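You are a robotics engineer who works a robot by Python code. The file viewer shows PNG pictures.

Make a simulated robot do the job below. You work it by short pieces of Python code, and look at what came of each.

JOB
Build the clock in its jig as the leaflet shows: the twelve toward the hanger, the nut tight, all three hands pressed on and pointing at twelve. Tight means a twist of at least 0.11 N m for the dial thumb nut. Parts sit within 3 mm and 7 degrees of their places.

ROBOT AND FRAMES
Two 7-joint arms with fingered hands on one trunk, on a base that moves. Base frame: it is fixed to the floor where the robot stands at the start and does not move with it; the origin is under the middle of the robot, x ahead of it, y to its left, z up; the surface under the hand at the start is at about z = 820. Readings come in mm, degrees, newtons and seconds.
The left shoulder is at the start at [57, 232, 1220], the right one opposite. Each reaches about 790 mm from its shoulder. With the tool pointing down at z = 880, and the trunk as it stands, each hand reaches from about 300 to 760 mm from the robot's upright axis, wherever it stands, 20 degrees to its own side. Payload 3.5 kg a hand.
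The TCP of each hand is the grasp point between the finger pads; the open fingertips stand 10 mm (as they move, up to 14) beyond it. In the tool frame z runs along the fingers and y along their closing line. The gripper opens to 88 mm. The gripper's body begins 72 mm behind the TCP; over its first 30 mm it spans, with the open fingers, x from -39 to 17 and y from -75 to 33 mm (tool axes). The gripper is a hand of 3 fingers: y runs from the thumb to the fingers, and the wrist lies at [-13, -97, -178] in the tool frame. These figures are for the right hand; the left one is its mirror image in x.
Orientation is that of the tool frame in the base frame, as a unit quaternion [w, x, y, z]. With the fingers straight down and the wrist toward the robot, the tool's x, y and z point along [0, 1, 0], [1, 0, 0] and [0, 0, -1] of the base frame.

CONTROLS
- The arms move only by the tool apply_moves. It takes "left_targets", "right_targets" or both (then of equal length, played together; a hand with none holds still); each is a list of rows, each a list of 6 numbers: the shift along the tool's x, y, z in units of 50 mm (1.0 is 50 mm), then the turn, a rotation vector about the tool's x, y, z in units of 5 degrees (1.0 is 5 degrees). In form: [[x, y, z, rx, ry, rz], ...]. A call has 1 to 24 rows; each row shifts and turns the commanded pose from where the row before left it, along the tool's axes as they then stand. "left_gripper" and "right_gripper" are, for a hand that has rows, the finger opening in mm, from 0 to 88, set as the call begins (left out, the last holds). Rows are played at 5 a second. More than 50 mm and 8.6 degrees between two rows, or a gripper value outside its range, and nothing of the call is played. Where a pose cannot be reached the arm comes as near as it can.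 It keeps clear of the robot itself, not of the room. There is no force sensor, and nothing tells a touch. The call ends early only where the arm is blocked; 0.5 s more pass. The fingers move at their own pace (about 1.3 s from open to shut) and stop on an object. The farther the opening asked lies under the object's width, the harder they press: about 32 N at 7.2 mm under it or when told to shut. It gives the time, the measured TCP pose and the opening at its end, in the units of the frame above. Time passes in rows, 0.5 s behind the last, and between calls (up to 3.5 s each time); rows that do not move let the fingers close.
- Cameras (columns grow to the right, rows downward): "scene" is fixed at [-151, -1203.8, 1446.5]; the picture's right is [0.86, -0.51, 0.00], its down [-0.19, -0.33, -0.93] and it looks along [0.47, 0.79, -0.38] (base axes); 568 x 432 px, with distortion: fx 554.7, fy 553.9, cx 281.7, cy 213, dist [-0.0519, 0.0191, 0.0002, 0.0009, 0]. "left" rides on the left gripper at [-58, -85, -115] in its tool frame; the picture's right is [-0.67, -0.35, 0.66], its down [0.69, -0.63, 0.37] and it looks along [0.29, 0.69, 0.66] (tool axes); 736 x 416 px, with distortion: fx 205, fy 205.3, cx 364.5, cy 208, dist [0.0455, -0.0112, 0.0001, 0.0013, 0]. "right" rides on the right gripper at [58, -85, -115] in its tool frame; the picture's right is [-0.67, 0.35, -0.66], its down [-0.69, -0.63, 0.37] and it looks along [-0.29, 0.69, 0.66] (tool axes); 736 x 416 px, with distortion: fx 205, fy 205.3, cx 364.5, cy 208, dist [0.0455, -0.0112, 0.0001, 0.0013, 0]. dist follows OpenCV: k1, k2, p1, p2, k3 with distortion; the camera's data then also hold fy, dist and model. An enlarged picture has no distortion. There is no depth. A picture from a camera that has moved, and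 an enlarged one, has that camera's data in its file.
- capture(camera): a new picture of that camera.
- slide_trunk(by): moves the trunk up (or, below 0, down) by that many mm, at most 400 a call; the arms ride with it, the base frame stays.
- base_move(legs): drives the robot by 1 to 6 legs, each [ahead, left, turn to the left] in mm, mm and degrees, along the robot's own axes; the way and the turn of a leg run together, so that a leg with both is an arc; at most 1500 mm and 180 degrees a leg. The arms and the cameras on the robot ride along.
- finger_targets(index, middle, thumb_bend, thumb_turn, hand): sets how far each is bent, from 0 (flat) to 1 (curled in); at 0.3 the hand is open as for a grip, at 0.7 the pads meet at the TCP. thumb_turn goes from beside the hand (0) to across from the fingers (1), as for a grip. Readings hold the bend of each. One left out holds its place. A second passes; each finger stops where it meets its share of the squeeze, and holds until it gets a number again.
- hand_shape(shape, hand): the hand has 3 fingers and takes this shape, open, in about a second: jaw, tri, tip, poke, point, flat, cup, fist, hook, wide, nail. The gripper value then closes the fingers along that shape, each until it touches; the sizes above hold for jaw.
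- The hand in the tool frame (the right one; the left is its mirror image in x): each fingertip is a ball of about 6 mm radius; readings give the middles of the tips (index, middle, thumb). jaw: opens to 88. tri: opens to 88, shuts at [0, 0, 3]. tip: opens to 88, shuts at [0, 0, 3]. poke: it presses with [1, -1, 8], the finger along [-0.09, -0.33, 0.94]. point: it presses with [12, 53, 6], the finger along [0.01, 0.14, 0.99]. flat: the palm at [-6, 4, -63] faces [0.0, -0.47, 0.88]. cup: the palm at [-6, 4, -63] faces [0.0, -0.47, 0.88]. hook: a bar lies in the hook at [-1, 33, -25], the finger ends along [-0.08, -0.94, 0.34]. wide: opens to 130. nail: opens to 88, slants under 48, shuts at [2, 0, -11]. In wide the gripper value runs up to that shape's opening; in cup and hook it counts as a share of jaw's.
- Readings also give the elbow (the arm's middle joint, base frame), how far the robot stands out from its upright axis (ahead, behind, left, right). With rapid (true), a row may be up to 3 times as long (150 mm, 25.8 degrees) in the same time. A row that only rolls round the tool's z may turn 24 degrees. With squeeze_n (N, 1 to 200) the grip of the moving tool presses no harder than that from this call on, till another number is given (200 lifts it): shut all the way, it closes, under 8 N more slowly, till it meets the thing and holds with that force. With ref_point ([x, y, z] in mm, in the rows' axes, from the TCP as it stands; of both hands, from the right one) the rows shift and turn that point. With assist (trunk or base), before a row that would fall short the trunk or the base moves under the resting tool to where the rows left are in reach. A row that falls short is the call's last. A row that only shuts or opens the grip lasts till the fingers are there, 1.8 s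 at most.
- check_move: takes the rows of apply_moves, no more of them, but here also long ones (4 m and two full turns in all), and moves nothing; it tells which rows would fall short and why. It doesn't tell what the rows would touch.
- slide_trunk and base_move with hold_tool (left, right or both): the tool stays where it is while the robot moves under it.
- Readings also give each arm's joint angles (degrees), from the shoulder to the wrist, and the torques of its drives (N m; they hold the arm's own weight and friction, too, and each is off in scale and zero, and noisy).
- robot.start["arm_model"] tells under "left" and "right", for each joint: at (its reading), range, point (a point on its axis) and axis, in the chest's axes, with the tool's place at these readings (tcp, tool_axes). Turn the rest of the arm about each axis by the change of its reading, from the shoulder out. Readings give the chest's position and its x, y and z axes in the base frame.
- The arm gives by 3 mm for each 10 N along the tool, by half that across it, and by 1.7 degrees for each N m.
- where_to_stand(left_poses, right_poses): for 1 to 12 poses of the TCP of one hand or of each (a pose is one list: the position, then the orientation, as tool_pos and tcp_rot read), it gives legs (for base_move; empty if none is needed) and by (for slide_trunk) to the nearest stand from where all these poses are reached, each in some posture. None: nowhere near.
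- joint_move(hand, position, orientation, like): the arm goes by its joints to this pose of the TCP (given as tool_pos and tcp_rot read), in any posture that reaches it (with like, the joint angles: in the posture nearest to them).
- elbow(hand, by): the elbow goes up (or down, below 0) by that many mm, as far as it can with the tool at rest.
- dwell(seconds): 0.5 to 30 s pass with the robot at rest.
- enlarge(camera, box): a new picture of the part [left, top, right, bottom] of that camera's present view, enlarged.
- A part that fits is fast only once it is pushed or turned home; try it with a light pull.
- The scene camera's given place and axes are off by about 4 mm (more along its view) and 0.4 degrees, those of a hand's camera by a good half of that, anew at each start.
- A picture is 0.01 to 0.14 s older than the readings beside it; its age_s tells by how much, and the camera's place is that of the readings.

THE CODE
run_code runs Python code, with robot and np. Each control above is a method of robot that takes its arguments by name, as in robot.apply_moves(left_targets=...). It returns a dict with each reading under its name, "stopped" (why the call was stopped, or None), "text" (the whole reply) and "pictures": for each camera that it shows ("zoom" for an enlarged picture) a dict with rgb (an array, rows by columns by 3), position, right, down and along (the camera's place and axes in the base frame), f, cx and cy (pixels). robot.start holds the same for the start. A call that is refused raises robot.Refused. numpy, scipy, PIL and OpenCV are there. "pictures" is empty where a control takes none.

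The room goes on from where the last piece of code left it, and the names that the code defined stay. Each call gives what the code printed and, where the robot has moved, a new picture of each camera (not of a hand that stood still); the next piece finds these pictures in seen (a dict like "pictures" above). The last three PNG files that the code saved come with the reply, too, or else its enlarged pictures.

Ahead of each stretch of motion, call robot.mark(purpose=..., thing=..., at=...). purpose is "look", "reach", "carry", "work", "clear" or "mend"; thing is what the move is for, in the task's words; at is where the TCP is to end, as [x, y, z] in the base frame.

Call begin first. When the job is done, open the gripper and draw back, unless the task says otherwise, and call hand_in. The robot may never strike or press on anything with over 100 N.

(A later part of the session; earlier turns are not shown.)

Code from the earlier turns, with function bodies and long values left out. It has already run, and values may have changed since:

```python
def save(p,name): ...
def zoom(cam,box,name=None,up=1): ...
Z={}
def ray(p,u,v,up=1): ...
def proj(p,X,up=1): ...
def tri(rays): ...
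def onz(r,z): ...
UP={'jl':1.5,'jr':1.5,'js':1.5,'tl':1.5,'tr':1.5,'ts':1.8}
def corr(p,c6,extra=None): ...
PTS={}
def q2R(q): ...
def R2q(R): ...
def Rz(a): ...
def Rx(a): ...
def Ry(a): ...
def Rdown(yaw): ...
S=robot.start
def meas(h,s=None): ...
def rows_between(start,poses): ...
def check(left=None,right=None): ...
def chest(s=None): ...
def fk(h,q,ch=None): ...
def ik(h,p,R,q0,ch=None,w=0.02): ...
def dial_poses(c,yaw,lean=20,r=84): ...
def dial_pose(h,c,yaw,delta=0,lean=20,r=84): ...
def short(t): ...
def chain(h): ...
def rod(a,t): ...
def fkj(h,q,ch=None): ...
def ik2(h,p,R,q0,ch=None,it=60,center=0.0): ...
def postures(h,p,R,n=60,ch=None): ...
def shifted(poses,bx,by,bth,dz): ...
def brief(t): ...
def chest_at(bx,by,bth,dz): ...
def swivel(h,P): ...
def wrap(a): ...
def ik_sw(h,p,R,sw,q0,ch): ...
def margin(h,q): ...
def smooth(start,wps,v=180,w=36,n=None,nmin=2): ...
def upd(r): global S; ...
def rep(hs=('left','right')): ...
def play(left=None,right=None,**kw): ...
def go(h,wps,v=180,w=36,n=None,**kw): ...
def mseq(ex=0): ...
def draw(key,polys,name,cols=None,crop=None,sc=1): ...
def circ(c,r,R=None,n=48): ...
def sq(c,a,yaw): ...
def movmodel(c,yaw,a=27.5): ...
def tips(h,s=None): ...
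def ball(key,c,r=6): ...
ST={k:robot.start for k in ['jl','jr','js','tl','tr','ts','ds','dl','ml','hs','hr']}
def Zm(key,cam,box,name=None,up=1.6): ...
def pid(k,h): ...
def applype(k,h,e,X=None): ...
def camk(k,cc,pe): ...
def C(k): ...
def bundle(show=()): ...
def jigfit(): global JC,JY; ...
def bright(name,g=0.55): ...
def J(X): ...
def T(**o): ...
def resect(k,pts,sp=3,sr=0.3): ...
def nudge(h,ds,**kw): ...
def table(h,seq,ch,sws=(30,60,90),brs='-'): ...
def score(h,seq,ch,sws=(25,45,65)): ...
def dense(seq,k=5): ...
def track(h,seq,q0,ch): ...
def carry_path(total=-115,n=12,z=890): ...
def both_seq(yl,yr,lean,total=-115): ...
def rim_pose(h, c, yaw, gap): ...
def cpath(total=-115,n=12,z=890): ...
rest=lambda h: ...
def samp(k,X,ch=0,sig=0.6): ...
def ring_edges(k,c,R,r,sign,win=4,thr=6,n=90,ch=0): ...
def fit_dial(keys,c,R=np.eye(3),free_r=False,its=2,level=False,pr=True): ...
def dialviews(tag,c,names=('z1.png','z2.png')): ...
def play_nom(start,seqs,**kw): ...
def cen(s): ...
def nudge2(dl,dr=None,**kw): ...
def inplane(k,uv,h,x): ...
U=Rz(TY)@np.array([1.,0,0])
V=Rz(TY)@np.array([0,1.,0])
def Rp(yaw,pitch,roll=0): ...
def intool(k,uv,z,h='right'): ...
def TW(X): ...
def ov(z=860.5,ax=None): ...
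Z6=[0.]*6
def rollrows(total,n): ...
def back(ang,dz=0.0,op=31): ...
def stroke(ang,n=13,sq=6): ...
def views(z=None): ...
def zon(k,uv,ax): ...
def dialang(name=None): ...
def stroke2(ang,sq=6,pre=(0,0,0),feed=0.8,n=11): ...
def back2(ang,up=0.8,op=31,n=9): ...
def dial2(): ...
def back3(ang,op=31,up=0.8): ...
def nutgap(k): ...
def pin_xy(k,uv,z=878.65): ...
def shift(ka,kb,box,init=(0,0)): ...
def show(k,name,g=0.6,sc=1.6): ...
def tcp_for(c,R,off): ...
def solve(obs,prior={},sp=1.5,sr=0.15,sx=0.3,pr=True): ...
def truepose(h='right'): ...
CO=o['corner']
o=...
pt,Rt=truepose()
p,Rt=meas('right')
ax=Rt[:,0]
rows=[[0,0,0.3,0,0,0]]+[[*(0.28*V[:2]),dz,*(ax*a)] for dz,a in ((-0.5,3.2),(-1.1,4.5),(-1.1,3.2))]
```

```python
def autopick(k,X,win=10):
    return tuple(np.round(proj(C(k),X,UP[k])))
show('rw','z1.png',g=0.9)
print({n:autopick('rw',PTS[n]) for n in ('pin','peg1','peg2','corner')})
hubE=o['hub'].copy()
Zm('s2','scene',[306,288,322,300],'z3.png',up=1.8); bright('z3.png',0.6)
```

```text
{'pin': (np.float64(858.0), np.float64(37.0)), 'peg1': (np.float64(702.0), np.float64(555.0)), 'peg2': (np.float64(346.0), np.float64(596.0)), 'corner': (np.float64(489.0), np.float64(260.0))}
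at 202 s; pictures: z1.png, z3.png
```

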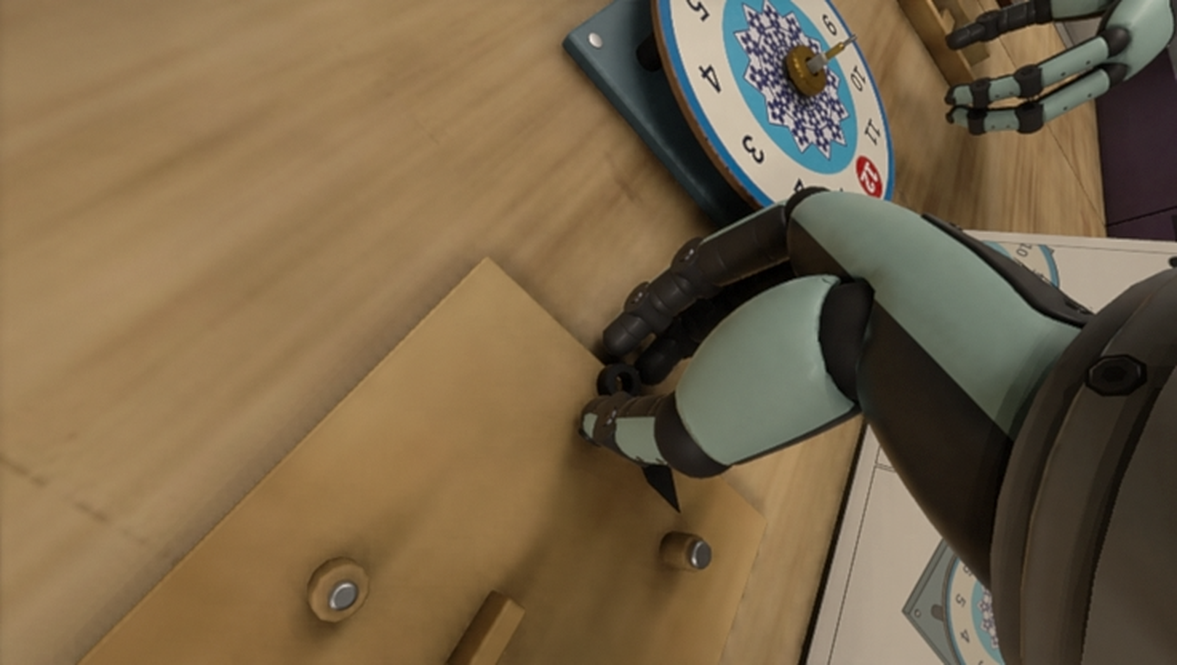

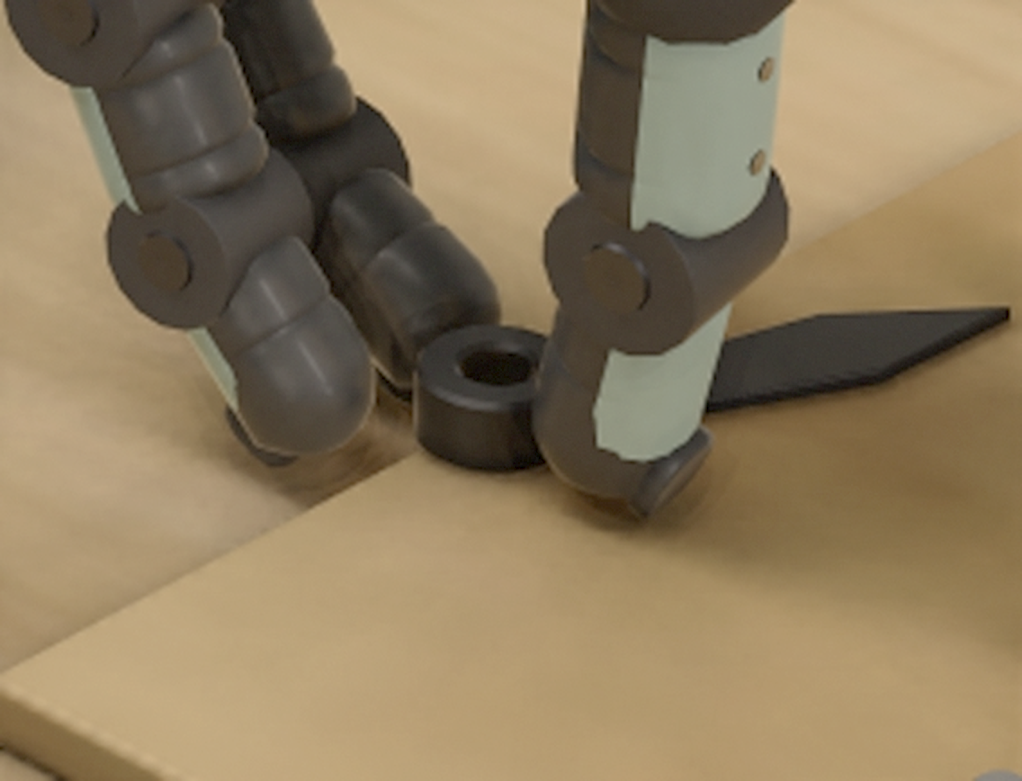

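```python
o=solve(dict(pin=dict(rw=(856,36)),hub=dict(r1=(540,352),s2=(497,367)),tip=dict(l2=(289,525),s2=(1009,312),rw=(679,513)),
 peg1=dict(l2=(206,384),s1=(812,255),rw=(701,554)),peg2=dict(s1=(703,732),rw=(344,595)),minhub=dict(l2=(73,186)),
 corner=dict(rw=(487,257)),index=dict(r1=(512,175),s2=(305,385)),middle=dict(r1=(645,295),s2=(433,305)),thumb=dict(s2=(608,425),r1=(432,487))),prior={n:PTS[n] for n in ('pin','peg1','peg2','minhub','corner')},sx=0.25)
pt,Rt=truepose(); print(pt)
for n in ('hub','tip','index','middle','thumb'): X=o[n]; print(n,'u,v,h',round((X-CO)@U,1),round((X-CO)@V,1),round(X[2]-826.0,1),'tool',Rt.T@(X-pt))
```

```text
('right', 451.7, -336.4, 834.2) [ 0.22  0.13  0.73  0.02  0.04 -0.02]
('left', 444.7, -25.0, 868.3) [ 0.07  0.    0.28 -0.06 -0.02 -0.06]
{'pin': array([ 398.95, -182.03,  878.41]), 'hub': array([ 453.18, -334.62,  830.86]), 'tip': array([ 497.29, -342.72,  826.85]), 'peg1': array([ 502.51, -351.66,  840.51]), 'peg2': array([ 441.98, -417.94,  840.38]), 'minhub': array([ 534.46, -444.76,  833.62]), 'corner': array([ 399.26, -346.42,  824.96]), 'index': array([ 441.69, -325.67,  827.97]), 'middle': array([ 455.88, -322.43,  829.44]), 'thumb': array([ 454.21, -348.95,  832.53])} rms 0.58 max 1.8
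[ 451.92 -336.27  834.93]
hub u,v,h 55.1 -1.5 4.9 tool [-1.59  1.97  3.8 ]
tip u,v,h 95.9 -19.9 0.8 tool [-42.42 -15.55  11.16]
index u,v,h 46.1 10.0 2.0 tool [ 7.41 13.73  4.65]
middle u,v,h 60.6 9.7 3.4 tool [-7.15 13.23  3.34]
thumb u,v,h 52.6 -15.6 6.5 tool [  0.85 -12.27   4.53]
at 202 s; pictures: none, as the robot has not moved
```

```python
nudge('right',[[0,0,-0.4]],grip=0,squeeze_n=3)
print(S['t'],S['right_gripper_width'])
if S['right_gripper_width']>9: upd(robot.apply_moves(right_targets=[Z6]))
rep(['right'])
Zm('r1','right',[335,222,380,262],'z2.png'); Zm('s2','scene',[306,288,322,300],'z3.png',up=1.8); Zm('l2','left',[360,72,410,112],'z1.png')
for n in ('z1.png','z2.png','z3.png'): bright(n,0.6)
```

```text
203.2 4.8
right [ 451.6 -336.8  834.2] yaw 104.1 z-axis [0.048, -0.161, -0.986] w 4.8 q [49.1, 65.5, -61.1, 79.5, 131.1, -80.5, -68.4] 
   tips [[7.4, 8.7, 2.9], [-6.9, 9.4, 2.3], [0.1, -9.6, 2.8]] [0.67, 0.67, 0.68, 1.0]
t 203.2 stopped None chest [-2.3, -1.7, 1206.5]
at 203 s; pictures: scene, right, z1.png, z2.png, z3.png
```

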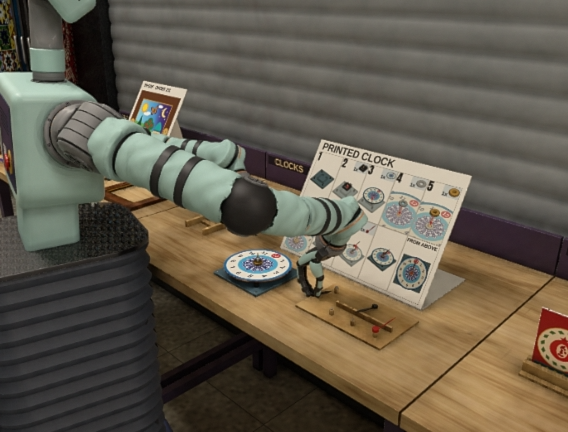

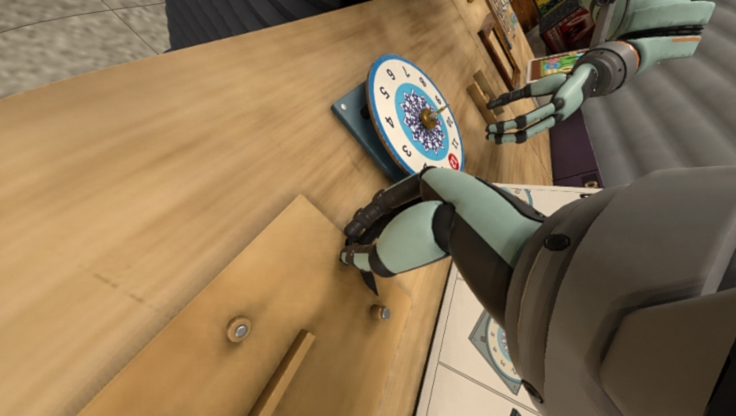

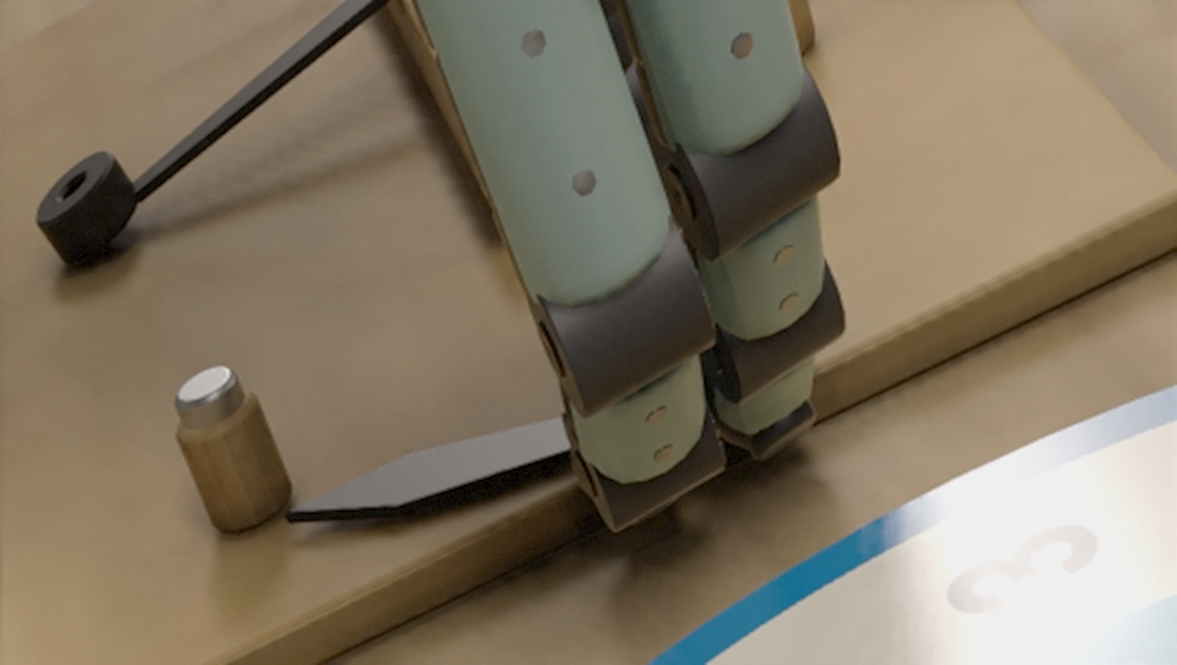

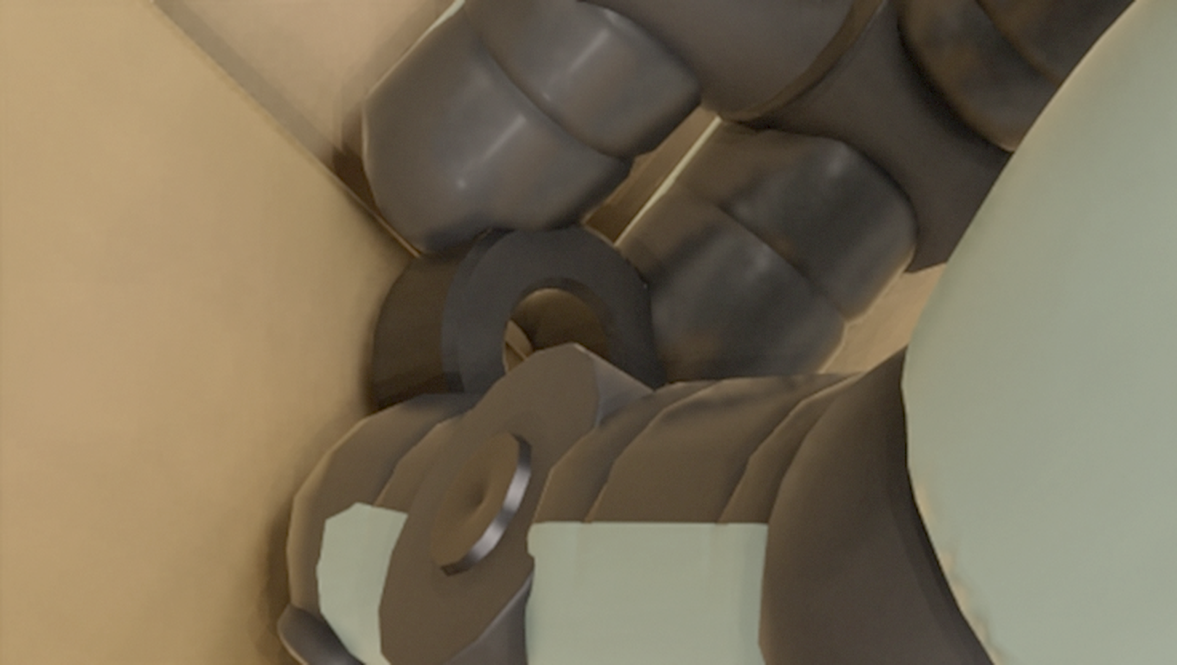

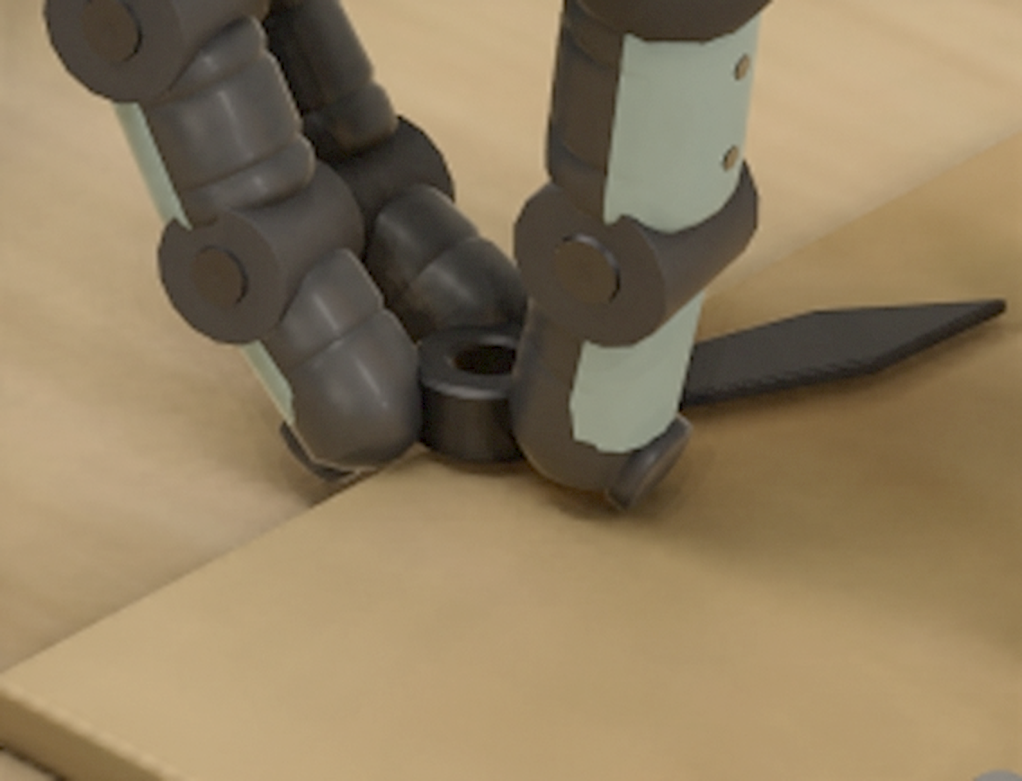

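```python
Z['h0']=Z['r1']; ST['h0']=ST['r1']
robot.mark(purpose='carry',thing='hour hand',at=[399,-182,866])
p,Rt=meas('right'); ax=Rt[:,0]
nudge('right',[[0,0,3,0,0,0],[0,0,7,*(-ax*2)],[0,0,8,*(-ax*2)]])
Zm('r1','right',[335,222,380,262],'z2.png'); Zm('s2','scene',[304,280,340,304],'z3.png',up=1.8); Zm('l2','left',[356,62,406,102],'z1.png')
rep(['right'])
for n in ('z1.png','z2.png','z3.png'): bright(n,0.6)
```

```text
right [ 450.9 -335.8  850.6] yaw 104.1 z-axis [0.03, -0.097, -0.995] w 4.2 q [49.2, 66.6, -59.4, 78.6, 137.1, -83.6, -69.8] 
   tips [[7.4, 8.7, 2.9], [-6.9, 9.4, 2.3], [0.1, -9.6, 2.8]] [0.67, 0.67, 0.68, 1.0]
t 204.3 stopped None chest [-2.3, -1.6, 1206.5]
at 204 s; pictures: scene, right, z1.png, z2.png, z3.png
```

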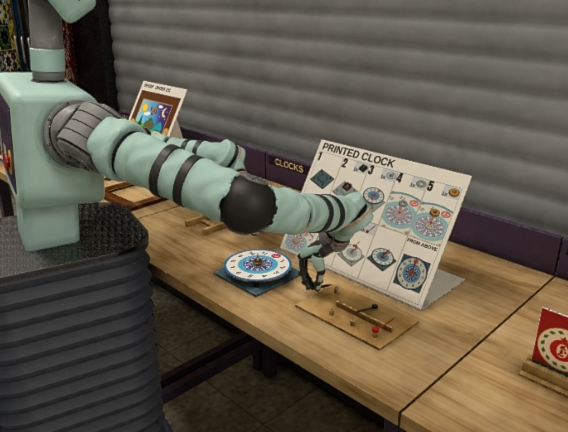

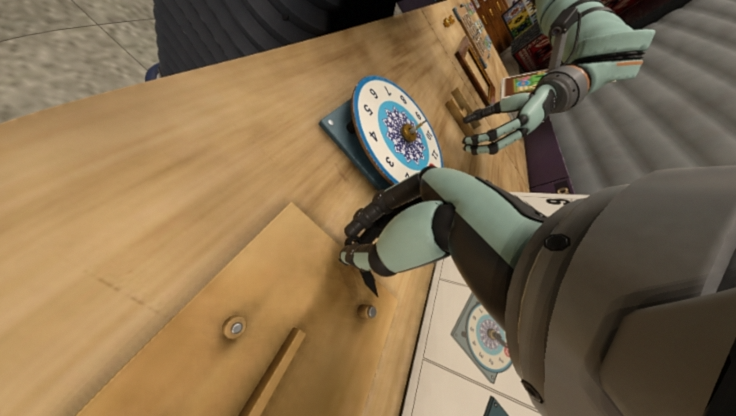

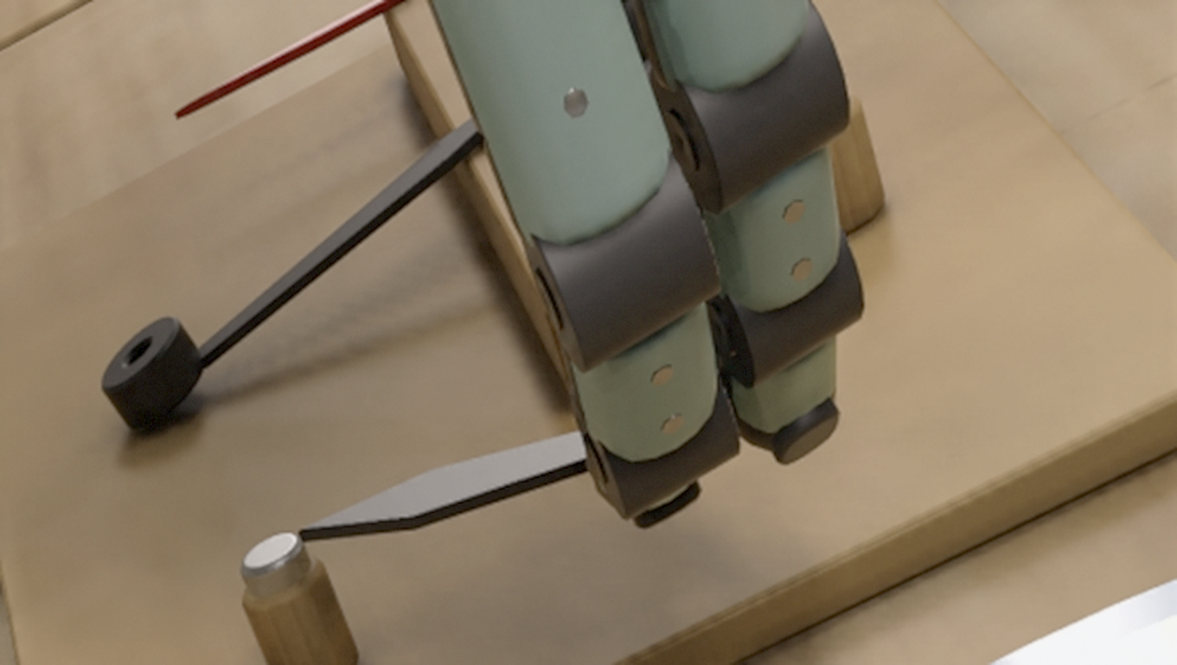

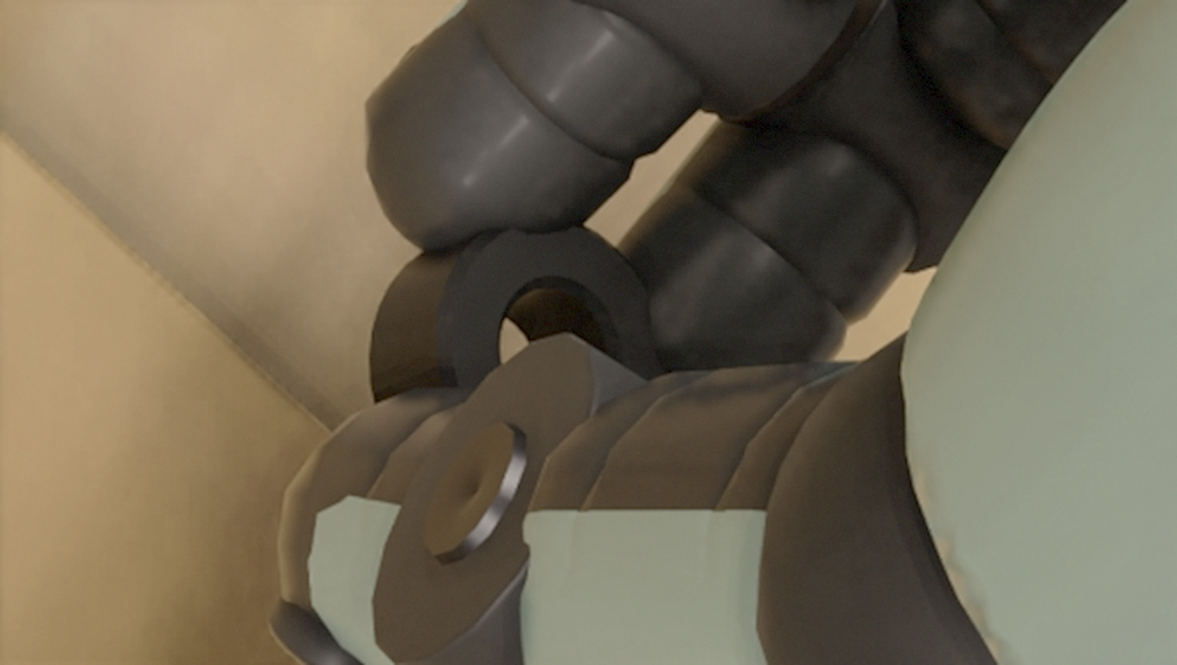

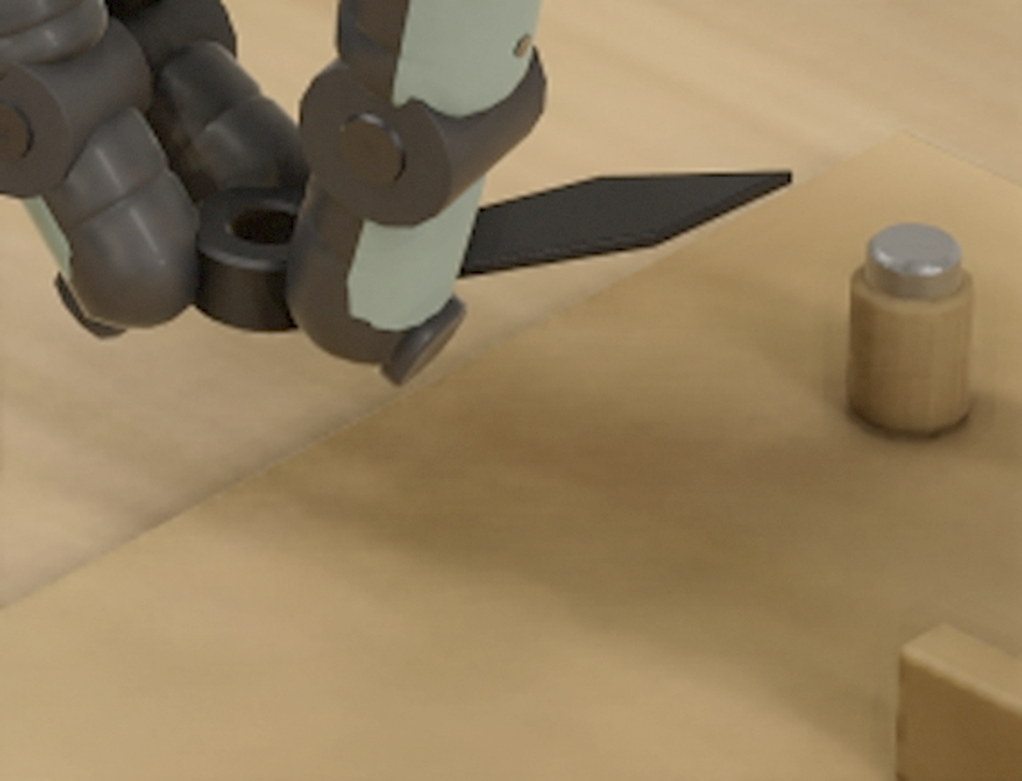

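```python
Zm('rw','right',[220,90,460,360],'z1.png'); Zm('rt','right',[340,255,400,325],'z2.png'); bright('z2.png',0.6)
print({n:autopick('rw',PTS[n]) for n in ('pin','peg1','peg2','corner')})
```

```text
{'pin': (np.float64(801.0), np.float64(77.0)), 'peg1': (np.float64(667.0), np.float64(556.0)), 'peg2': (np.float64(331.0), np.float64(597.0)), 'corner': (np.float64(463.0), np.float64(284.0))}
at 204 s; pictures: z1.png, z2.png
```

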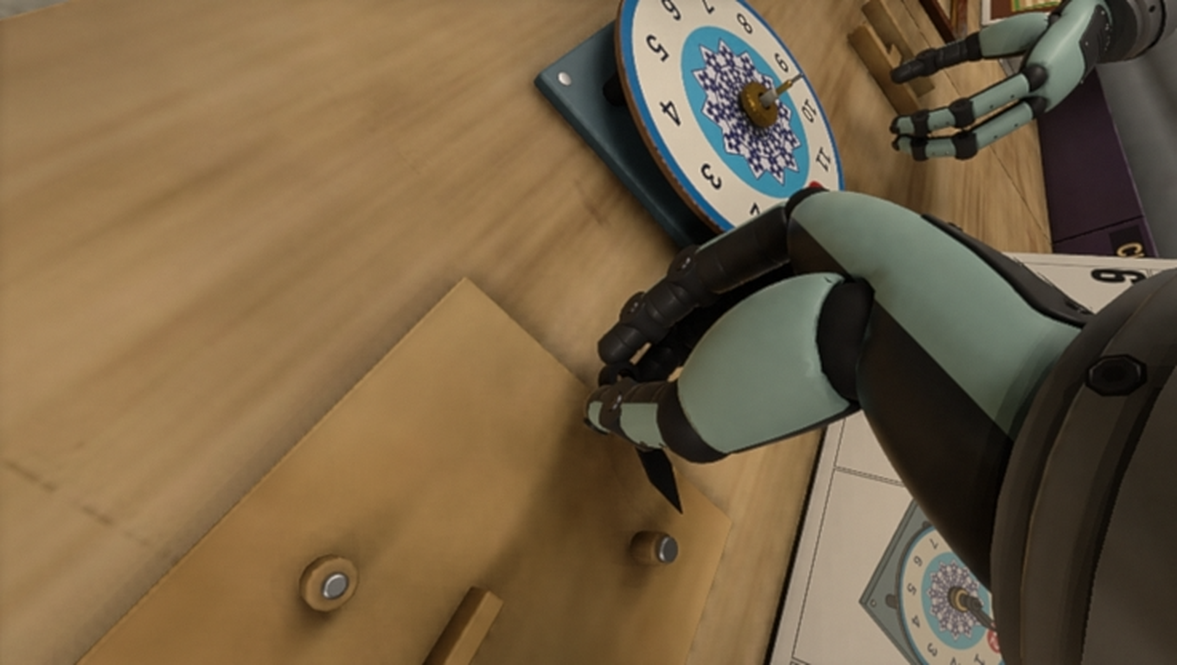

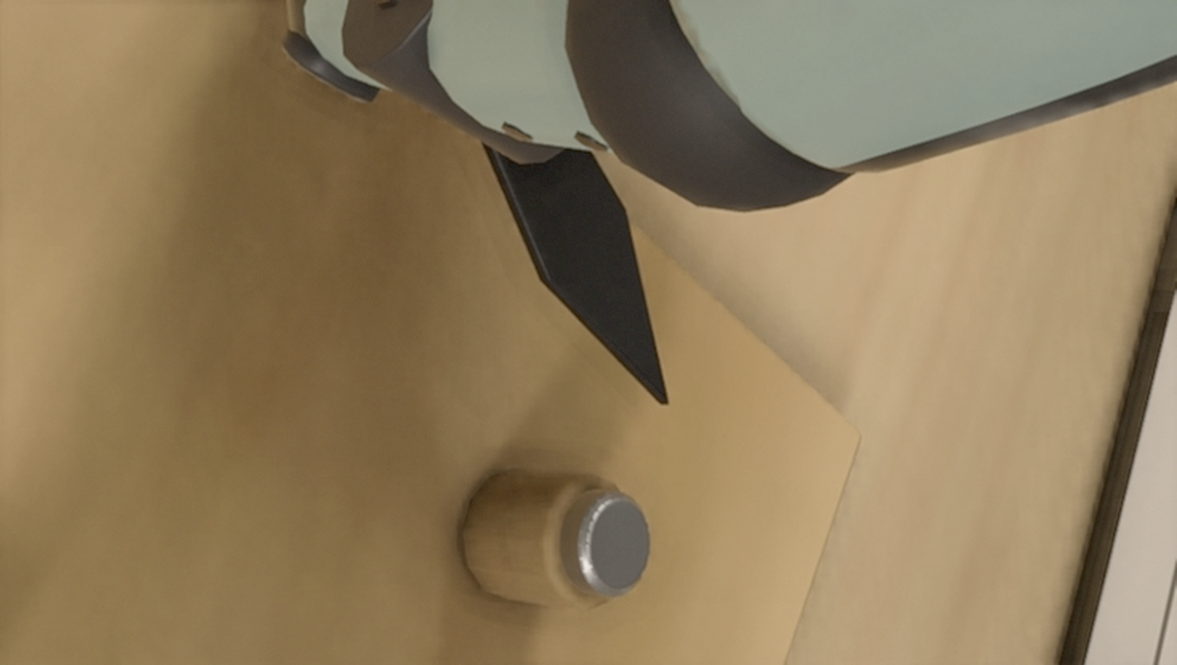

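```python
o=solve(dict(pin=dict(rw=(801,75)),tip=dict(l2=(302,532),s2=(791,173),rt=(668,402)),cL=dict(l2=(413,517),s2=(601,177),rt=(626,209)),cR=dict(l2=(438,468),s2=(662,238),rt=(550,277)),
 hub=dict(r1=(558,338),s2=(269,227)),
 peg1=dict(l2=(271,552),s2=(914,246),rt=(618,543)),peg2=dict(rw=(335,586)),minhub=dict(l2=(140,352)),
 corner=dict(rw=(465,277))),prior={n:PTS[n] for n in ('pin','peg1','peg2','minhub','corner')},sx=0.25)
pt,Rt=truepose(); print(pt)
L={n:Rt.T@(o[n]-pt) for n in ('hub','tip','cL','cR')}; print(L)
mid=(L['cL']+L['cR'])/2; ex=L['tip']-mid; print('len',np.linalg.norm(ex),'width',np.linalg.norm(L['cL']-L['cR']),'hub-tip',np.linalg.norm(L['tip']-L['hub']))
ex/=np.linalg.norm(ex); ey=L['cL']-L['cR']; ey-=ex*(ex@ey); ey/=np.linalg.norm(ey); print(ex,ey,np.cross(ex,ey))
for z in (0,1,2): print(intool('r1',(558,338),z))
```

```text
('right', 450.9, -335.8, 850.6) [ 1.45 -1.56 -1.36  0.12  0.03  0.07]
('left', 444.6, -25.2, 868.3) [ 0.44 -0.68  0.33 -0.04  0.02 -0.06]
{'pin': array([ 399.03, -182.08,  878.28]), 'tip': array([ 496.52, -343.33,  844.78]), 'cL': array([ 483.17, -336.29,  844.85]), 'cR': array([ 481.57, -346.13,  844.79]), 'hub': array([ 451.57, -335.56,  849.19]), 'peg1': array([ 502.61, -351.75,  840.59]), 'peg2': array([ 442.  , -417.97,  840.36]), 'minhub': array([ 534.45, -444.77,  833.65]), 'corner': array([ 399.39, -346.52,  824.89])} rms 0.64 max 2.1
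[ 452.35 -337.36  849.24]
{'hub': array([ 0.32,  1.93, -0.15]), 'tip': array([-41.32, -16.1 ,   6.32]), 'cL': array([-30.11,  -6.05,   5.18]), 'cR': array([-26.14, -15.15,   6.13])}
len 14.310861822964275 width 9.970785661232517 hub-tip 45.83269082858653
[-0.92 -0.38  0.05] [-0.39  0.92 -0.1 ] [-0.01 -0.11 -0.99]
[0.27 2.11 0.  ]
[-0.23  2.87  1.  ]
[-0.72  3.64  2.  ]
at 204 s; pictures: none, as the robot has not moved
```

```python
HUB_T=np.array([0.7,1.3,-0.9])
p,Rm=meas('right'); off=p-pt
Rf=Rz(24.0)@Rm
tgt=np.array([399.0,-182.05,889.3])-Rf@HUB_T
wp=[(np.array([446,-322,872]),Rz(4)@Rm),(np.array([420,-245,893]),Rz(16)@Rm),(tgt+off*0.5+[1.5,-4,3],Rz(23)@Rm),(tgt+off*0.5,Rf)]
print(check(right=wp))
go('right',wp,v=150)
rep(['right'])
Zm('r1','right',[325,215,385,270],'z2.png'); Zm('s2','scene',[242,238,280,266],'z3.png',up=1.8); Zm('l2','left',[385,78,445,128],'z1.png')
for n in ('z1.png','z2.png','z3.png'): bright(n,0.7)
```

```text
every row is in reach
right fingertips at the last pose, as now bent (base frame): [[390.0, -180.0, 886.0], [401.0, -171.0, 886.0], [407.0, -191.0, 888.0]]
right [ 399.8 -180.9  889.9] yaw 127.9 z-axis [0.064, -0.071, -0.995] w 5.8 q [58.7, 58.0, -65.0, 98.9, 131.7, -87.8, -57.6] 
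   tips [[7.4, 8.7, 2.9], [-6.9, 9.4, 2.3], [-0.8, -9.8, 1.6]] [0.67, 0.67, 0.67, 1.0]
t 206.9 stopped None chest [-2.3, -1.0, 1207.0]
at 207 s; pictures: scene, right, z1.png, z2.png, z3.png
```

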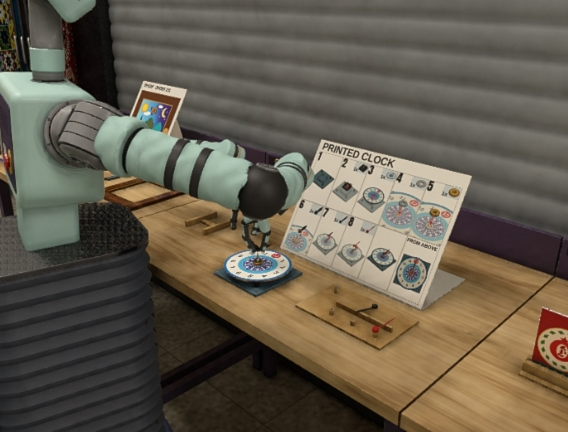

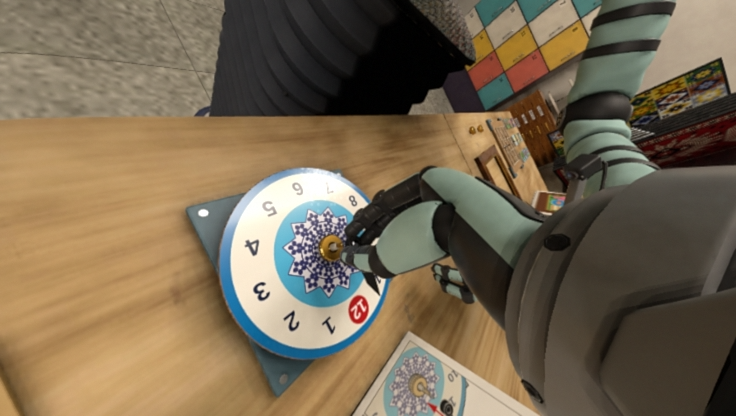

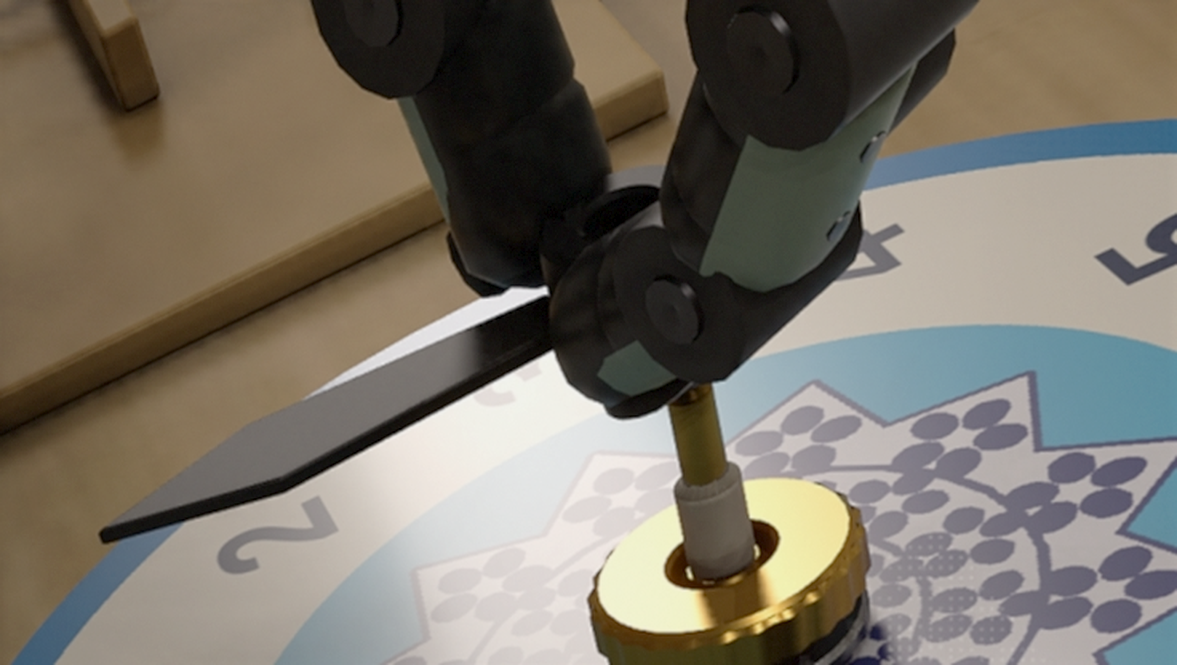

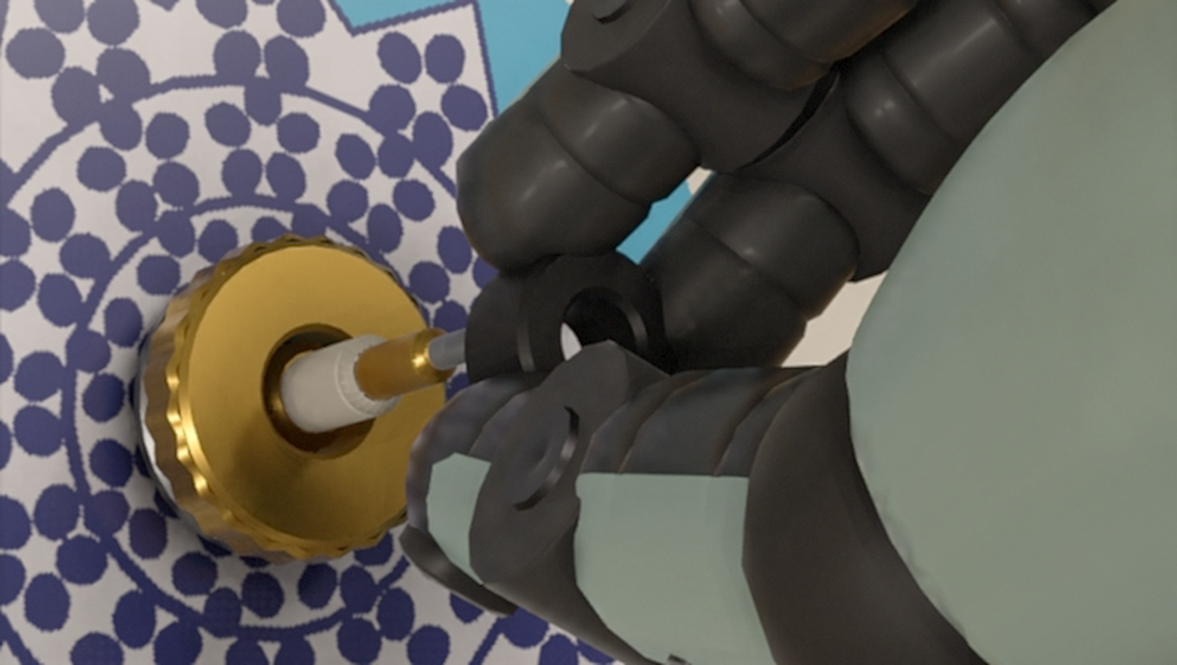

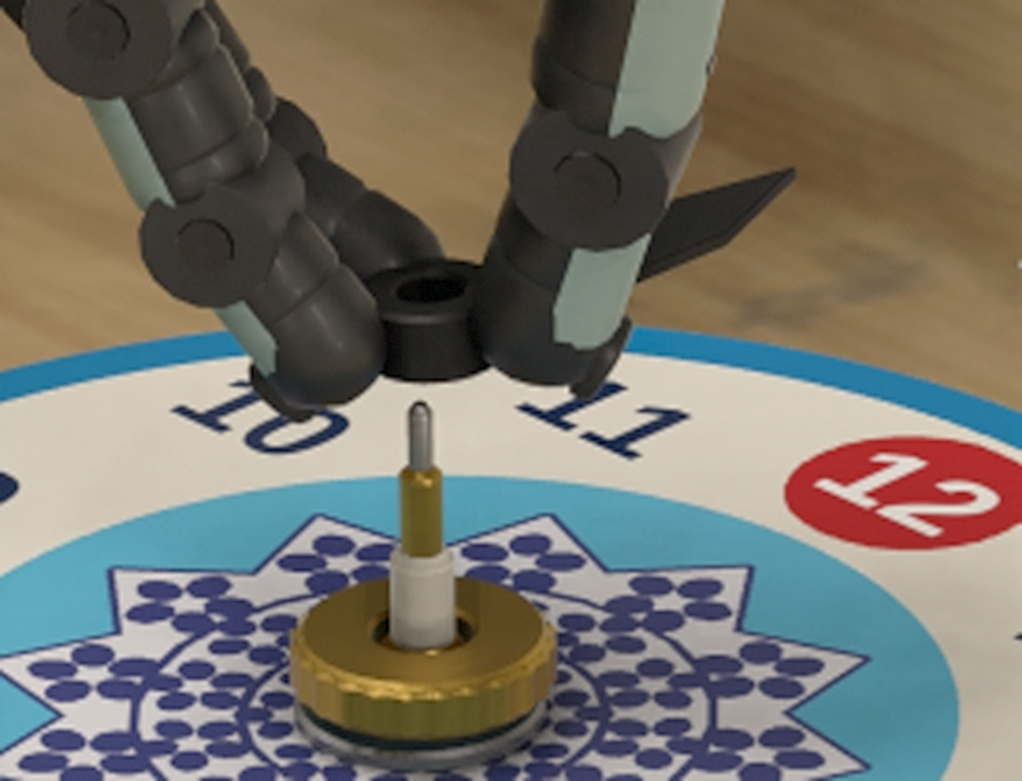

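```python
Zm('rt','right',[340,255,400,325],'z2.png'); Zm('rd','right',[200,140,440,390],None); Zm('ld','left',[385,75,485,175],None)
AXp=PTS['pin'][:2]
o=solve(dict(pin=dict(s2=(419,402)),nut=dict(s2=(423,630),r1=(320,390),l2=(722,554)),white=dict(s2=(422,556),r1=(371,374),l2=(706,478)),
 tip=dict(l2=(101,532),s2=(794,169)),cL=dict(l2=(282,481),s2=(690,192)),cR=dict(l2=(247,425),s2=(727,242)),hub=dict(r1=(605,332),s2=(432,288),l2=(622,214)),
 corner=dict(l2=(664,75))),prior=dict(pin=PTS['pin'],nut=[*AXp,856.25],white=[*AXp,863.9],corner=PTS['corner']),sx=0.25)
pt,Rt=truepose(); print(pt,Rt.T@(o['hub']-pt))
def handpose(o):
    mid=(o['cL']+o['cR'])/2; ex=o['tip']-mid; ex/=np.linalg.norm(ex); ey=o['cL']-o['cR']; ey-=ex*(ex@ey); ey/=np.linalg.norm(ey)
    print('blade dir',np.degrees(np.arctan2(ex[1],ex[0])).round(1),'normal',np.cross(ex,ey).round(3),'hub->tip',np.degrees(np.arctan2(*(o['tip']-o['hub'])[1::-1])).round(1),'dz',(o['tip']-o['hub'])[2].round(2),'len',np.linalg.norm((o['tip']-o['hub'])[:2]).round(1))
handpose(o); print('offset',o['hub']-o['pin'])
fit_dial(['rd'],[*AXp,847.8],its=3); fit_dial(['ld'],[*AXp,847.8]); fit_dial(['ld','rd'],[*AXp,847.8]);
```

```text
('right', 399.8, -180.9, 889.9) [ 1.82 -0.26  0.12 -0.01  0.09 -0.  ]
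('left', 444.7, -24.8, 868.4) [ 0.05  2.5   2.54  0.12 -0.07 -0.03]
{'pin': array([ 398.93, -182.  ,  878.38]), 'nut': array([ 399.11, -181.99,  856.44]), 'white': array([ 399.12, -182.13,  863.72]), 'tip': array([ 445.12, -167.27,  883.96]), 'cL': array([ 431.76, -168.54,  883.76]), 'cR': array([ 432.89, -176.85,  883.71]), 'hub': array([ 401.17, -180.67,  888.27]), 'corner': array([ 399.25, -346.5 ,  824.99])} rms 2.1 max 9.0
[ 401.62 -181.16  890.02] [0.06 0.82 1.68]
blade dir 23.0 normal [-0.01 -0.01  1.  ] hub->tip 17.0 dz -4.31 len 46.0
offset [2.24 1.33 9.89]
['rd'] c [ 399.29 -180.96  846.83] tilt [0.07 0.  ] r [46.92 74.12] 12 at [(15.05, 11.1)] n 140 mad 0.01
['ld'] c [ 399.5  -180.82  848.36] tilt [-0.05 -0.1 ] r [46.92 74.12] 12 at [(15.22, 10.9)] n 153 mad 0.09
['ld', 'rd'] c [ 399.48 -181.33  847.99] tilt [-0.09  0.07] r [46.92 74.12] 12 at [(15.16, 10.9), (14.69, 11.0)] n 293 mad 0.18
at 207 s; pictures: z2.png
```

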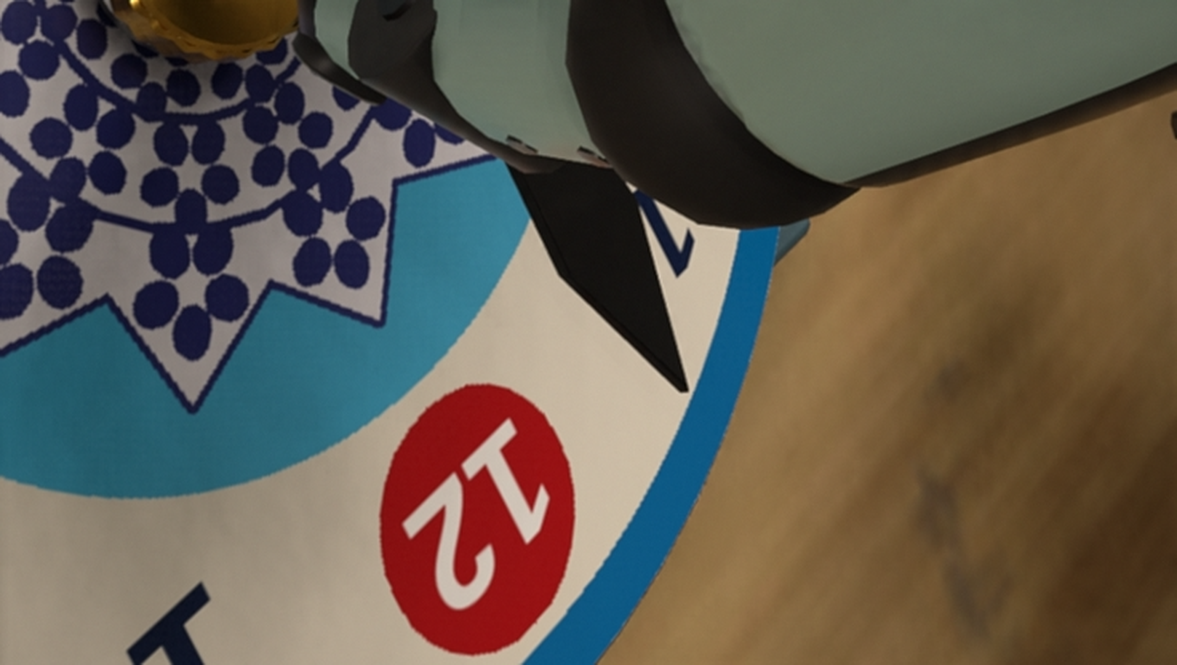

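```python
def resid(obs,o):
    for n in obs: print(n,{k:np.round(proj(C(k),o[n],UP[k])-uv,1).tolist() for k,uv in obs[n].items()})
obs=dict(pin=dict(s2=(419,402)),nut=dict(s2=(423,630),r1=(320,390),l2=(722,554)),white=dict(s2=(422,556),r1=(371,374),l2=(706,478)),
 tip=dict(l2=(101,532),s2=(794,169),rt=(688,390)),cL=dict(l2=(282,481),rt=(640,198)),cR=dict(l2=(247,425),s2=(727,242),rt=(567,273)),hub=dict(r1=(605,332),s2=(432,288),l2=(622,214)),
 corner=dict(l2=(664,75)))
o=solve(obs,prior=dict(pin=PTS['pin'],nut=[*AXp,856.25],white=[*AXp,863.9],corner=PTS['corner']),sx=0.25); resid(obs,o)
pt,Rt=truepose(); print(pt,Rt.T@(o['hub']-pt)); handpose(o); print('offset',o['hub']-o['pin'])
Zm('l3','left',[405,86,425,104],'z1.png'); bright('z1.png',0.45)
```

```text
('right', 399.8, -180.9, 889.9) [ 1.59  0.47 -0.89 -0.02  0.05  0.07]
('left', 444.7, -24.8, 868.4) [-0.54 -0.25  0.32 -0.01 -0.08  0.09]
{'pin': array([ 398.93, -182.  ,  878.38]), 'nut': array([ 398.95, -181.96,  856.44]), 'white': array([ 398.97, -182.08,  863.68]), 'tip': array([ 444.65, -167.63,  883.65]), 'cL': array([ 429.56, -166.96,  883.21]), 'cR': array([ 432.47, -176.7 ,  883.54]), 'hub': array([ 400.98, -180.5 ,  887.99]), 'corner': array([ 399.3 , -346.46,  824.9 ])} rms 0.5 max 1.2
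pin {'s2': [0.4, -0.0]}
nut {'s2': [-0.3, -0.5], 'r1': [-1.4, -0.5], 'l2': [-1.0, 1.1]}
white {'s2': [0.4, -0.9], 'r1': [0.0, -0.8], 'l2': [-0.6, -0.2]}
tip {'l2': [0.0, -0.3], 's2': [2.2, 1.5], 'rt': [1.5, -1.7]}
cL {'l2': [-0.4, 0.0], 'rt': [-0.2, -0.4]}
cR {'l2': [1.0, 0.7], 's2': [0.0, -2.0], 'rt': [-1.1, 0.6]}
hub {'r1': [1.1, 2.5], 's2': [-1.4, 1.5], 'l2': [1.5, -1.3]}
corner {'l2': [-0.8, -0.0]}
[ 401.39 -180.43  889.01] [0.36 0.3  0.99]
blade dir 17.1 normal [-0.03  0.03  1.  ] hub->tip 16.4 dz -4.34 len 45.5
offset [2.05 1.51 9.61]
at 207 s; pictures: z1.png
```

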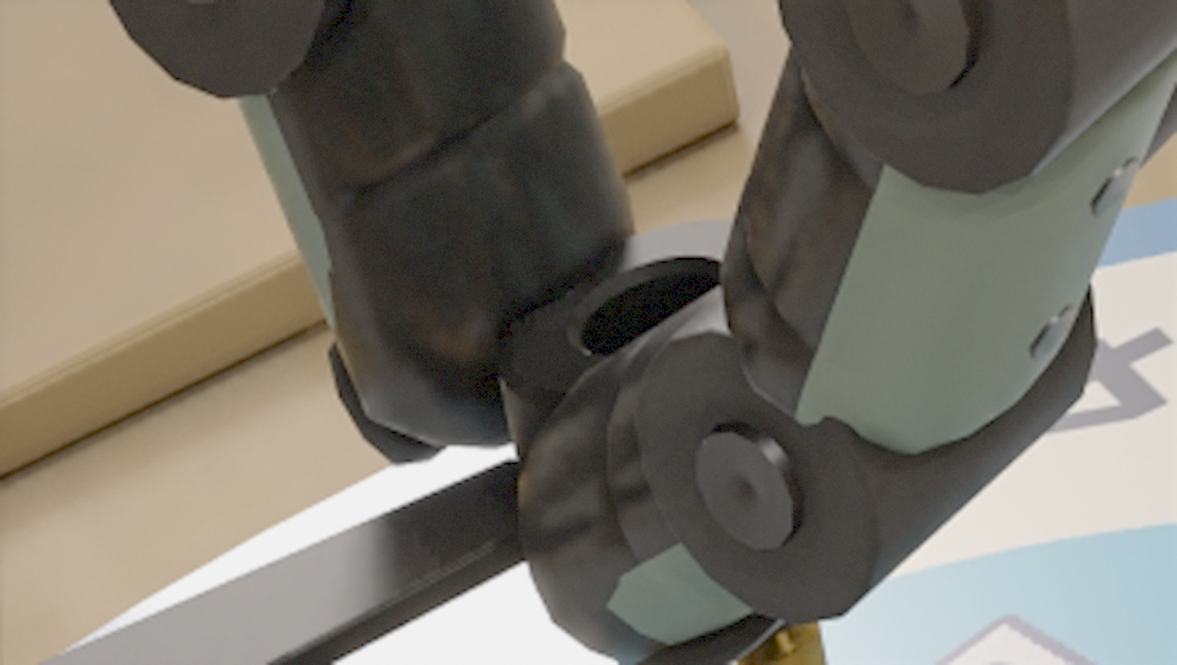

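```python
nudge('right',[[-1.1,-0.8,-0.5,0.5,0.7,-0.7],[-0.55,-0.4,-1.5,0.4,0.6,-0.6],[0,0,-3,0,0,0],[0,0,-2.5,0,0,0]])
rep(['right'])
def look3(dz=0):
    Zm('r1','right',[325,215,385,270],'z2.png'); Zm('s2','scene',[242,238,280,266],'z3.png',up=1.8); Zm('l2','left',[385,82,445,132],'z1.png'); Zm('rt','right',[340,255,400,325],None)
    for n in ('z1.png','z2.png','z3.png'): bright(n,0.6)
look3()
```

```text
right [ 399.5 -183.9  881.9] yaw 126.9 z-axis [0.048, -0.062, -0.997] w 5.8 q [57.4, 57.9, -64.9, 98.1, 131.8, -87.1, -58.3] 
   tips [[7.4, 8.7, 2.9], [-6.9, 9.4, 2.3], [-0.8, -9.8, 1.6]] [0.67, 0.67, 0.67, 1.0]
t 208.0 stopped None chest [-2.3, -1.1, 1207.0]
at 208 s; pictures: scene, right, z1.png, z2.png, z3.png
```

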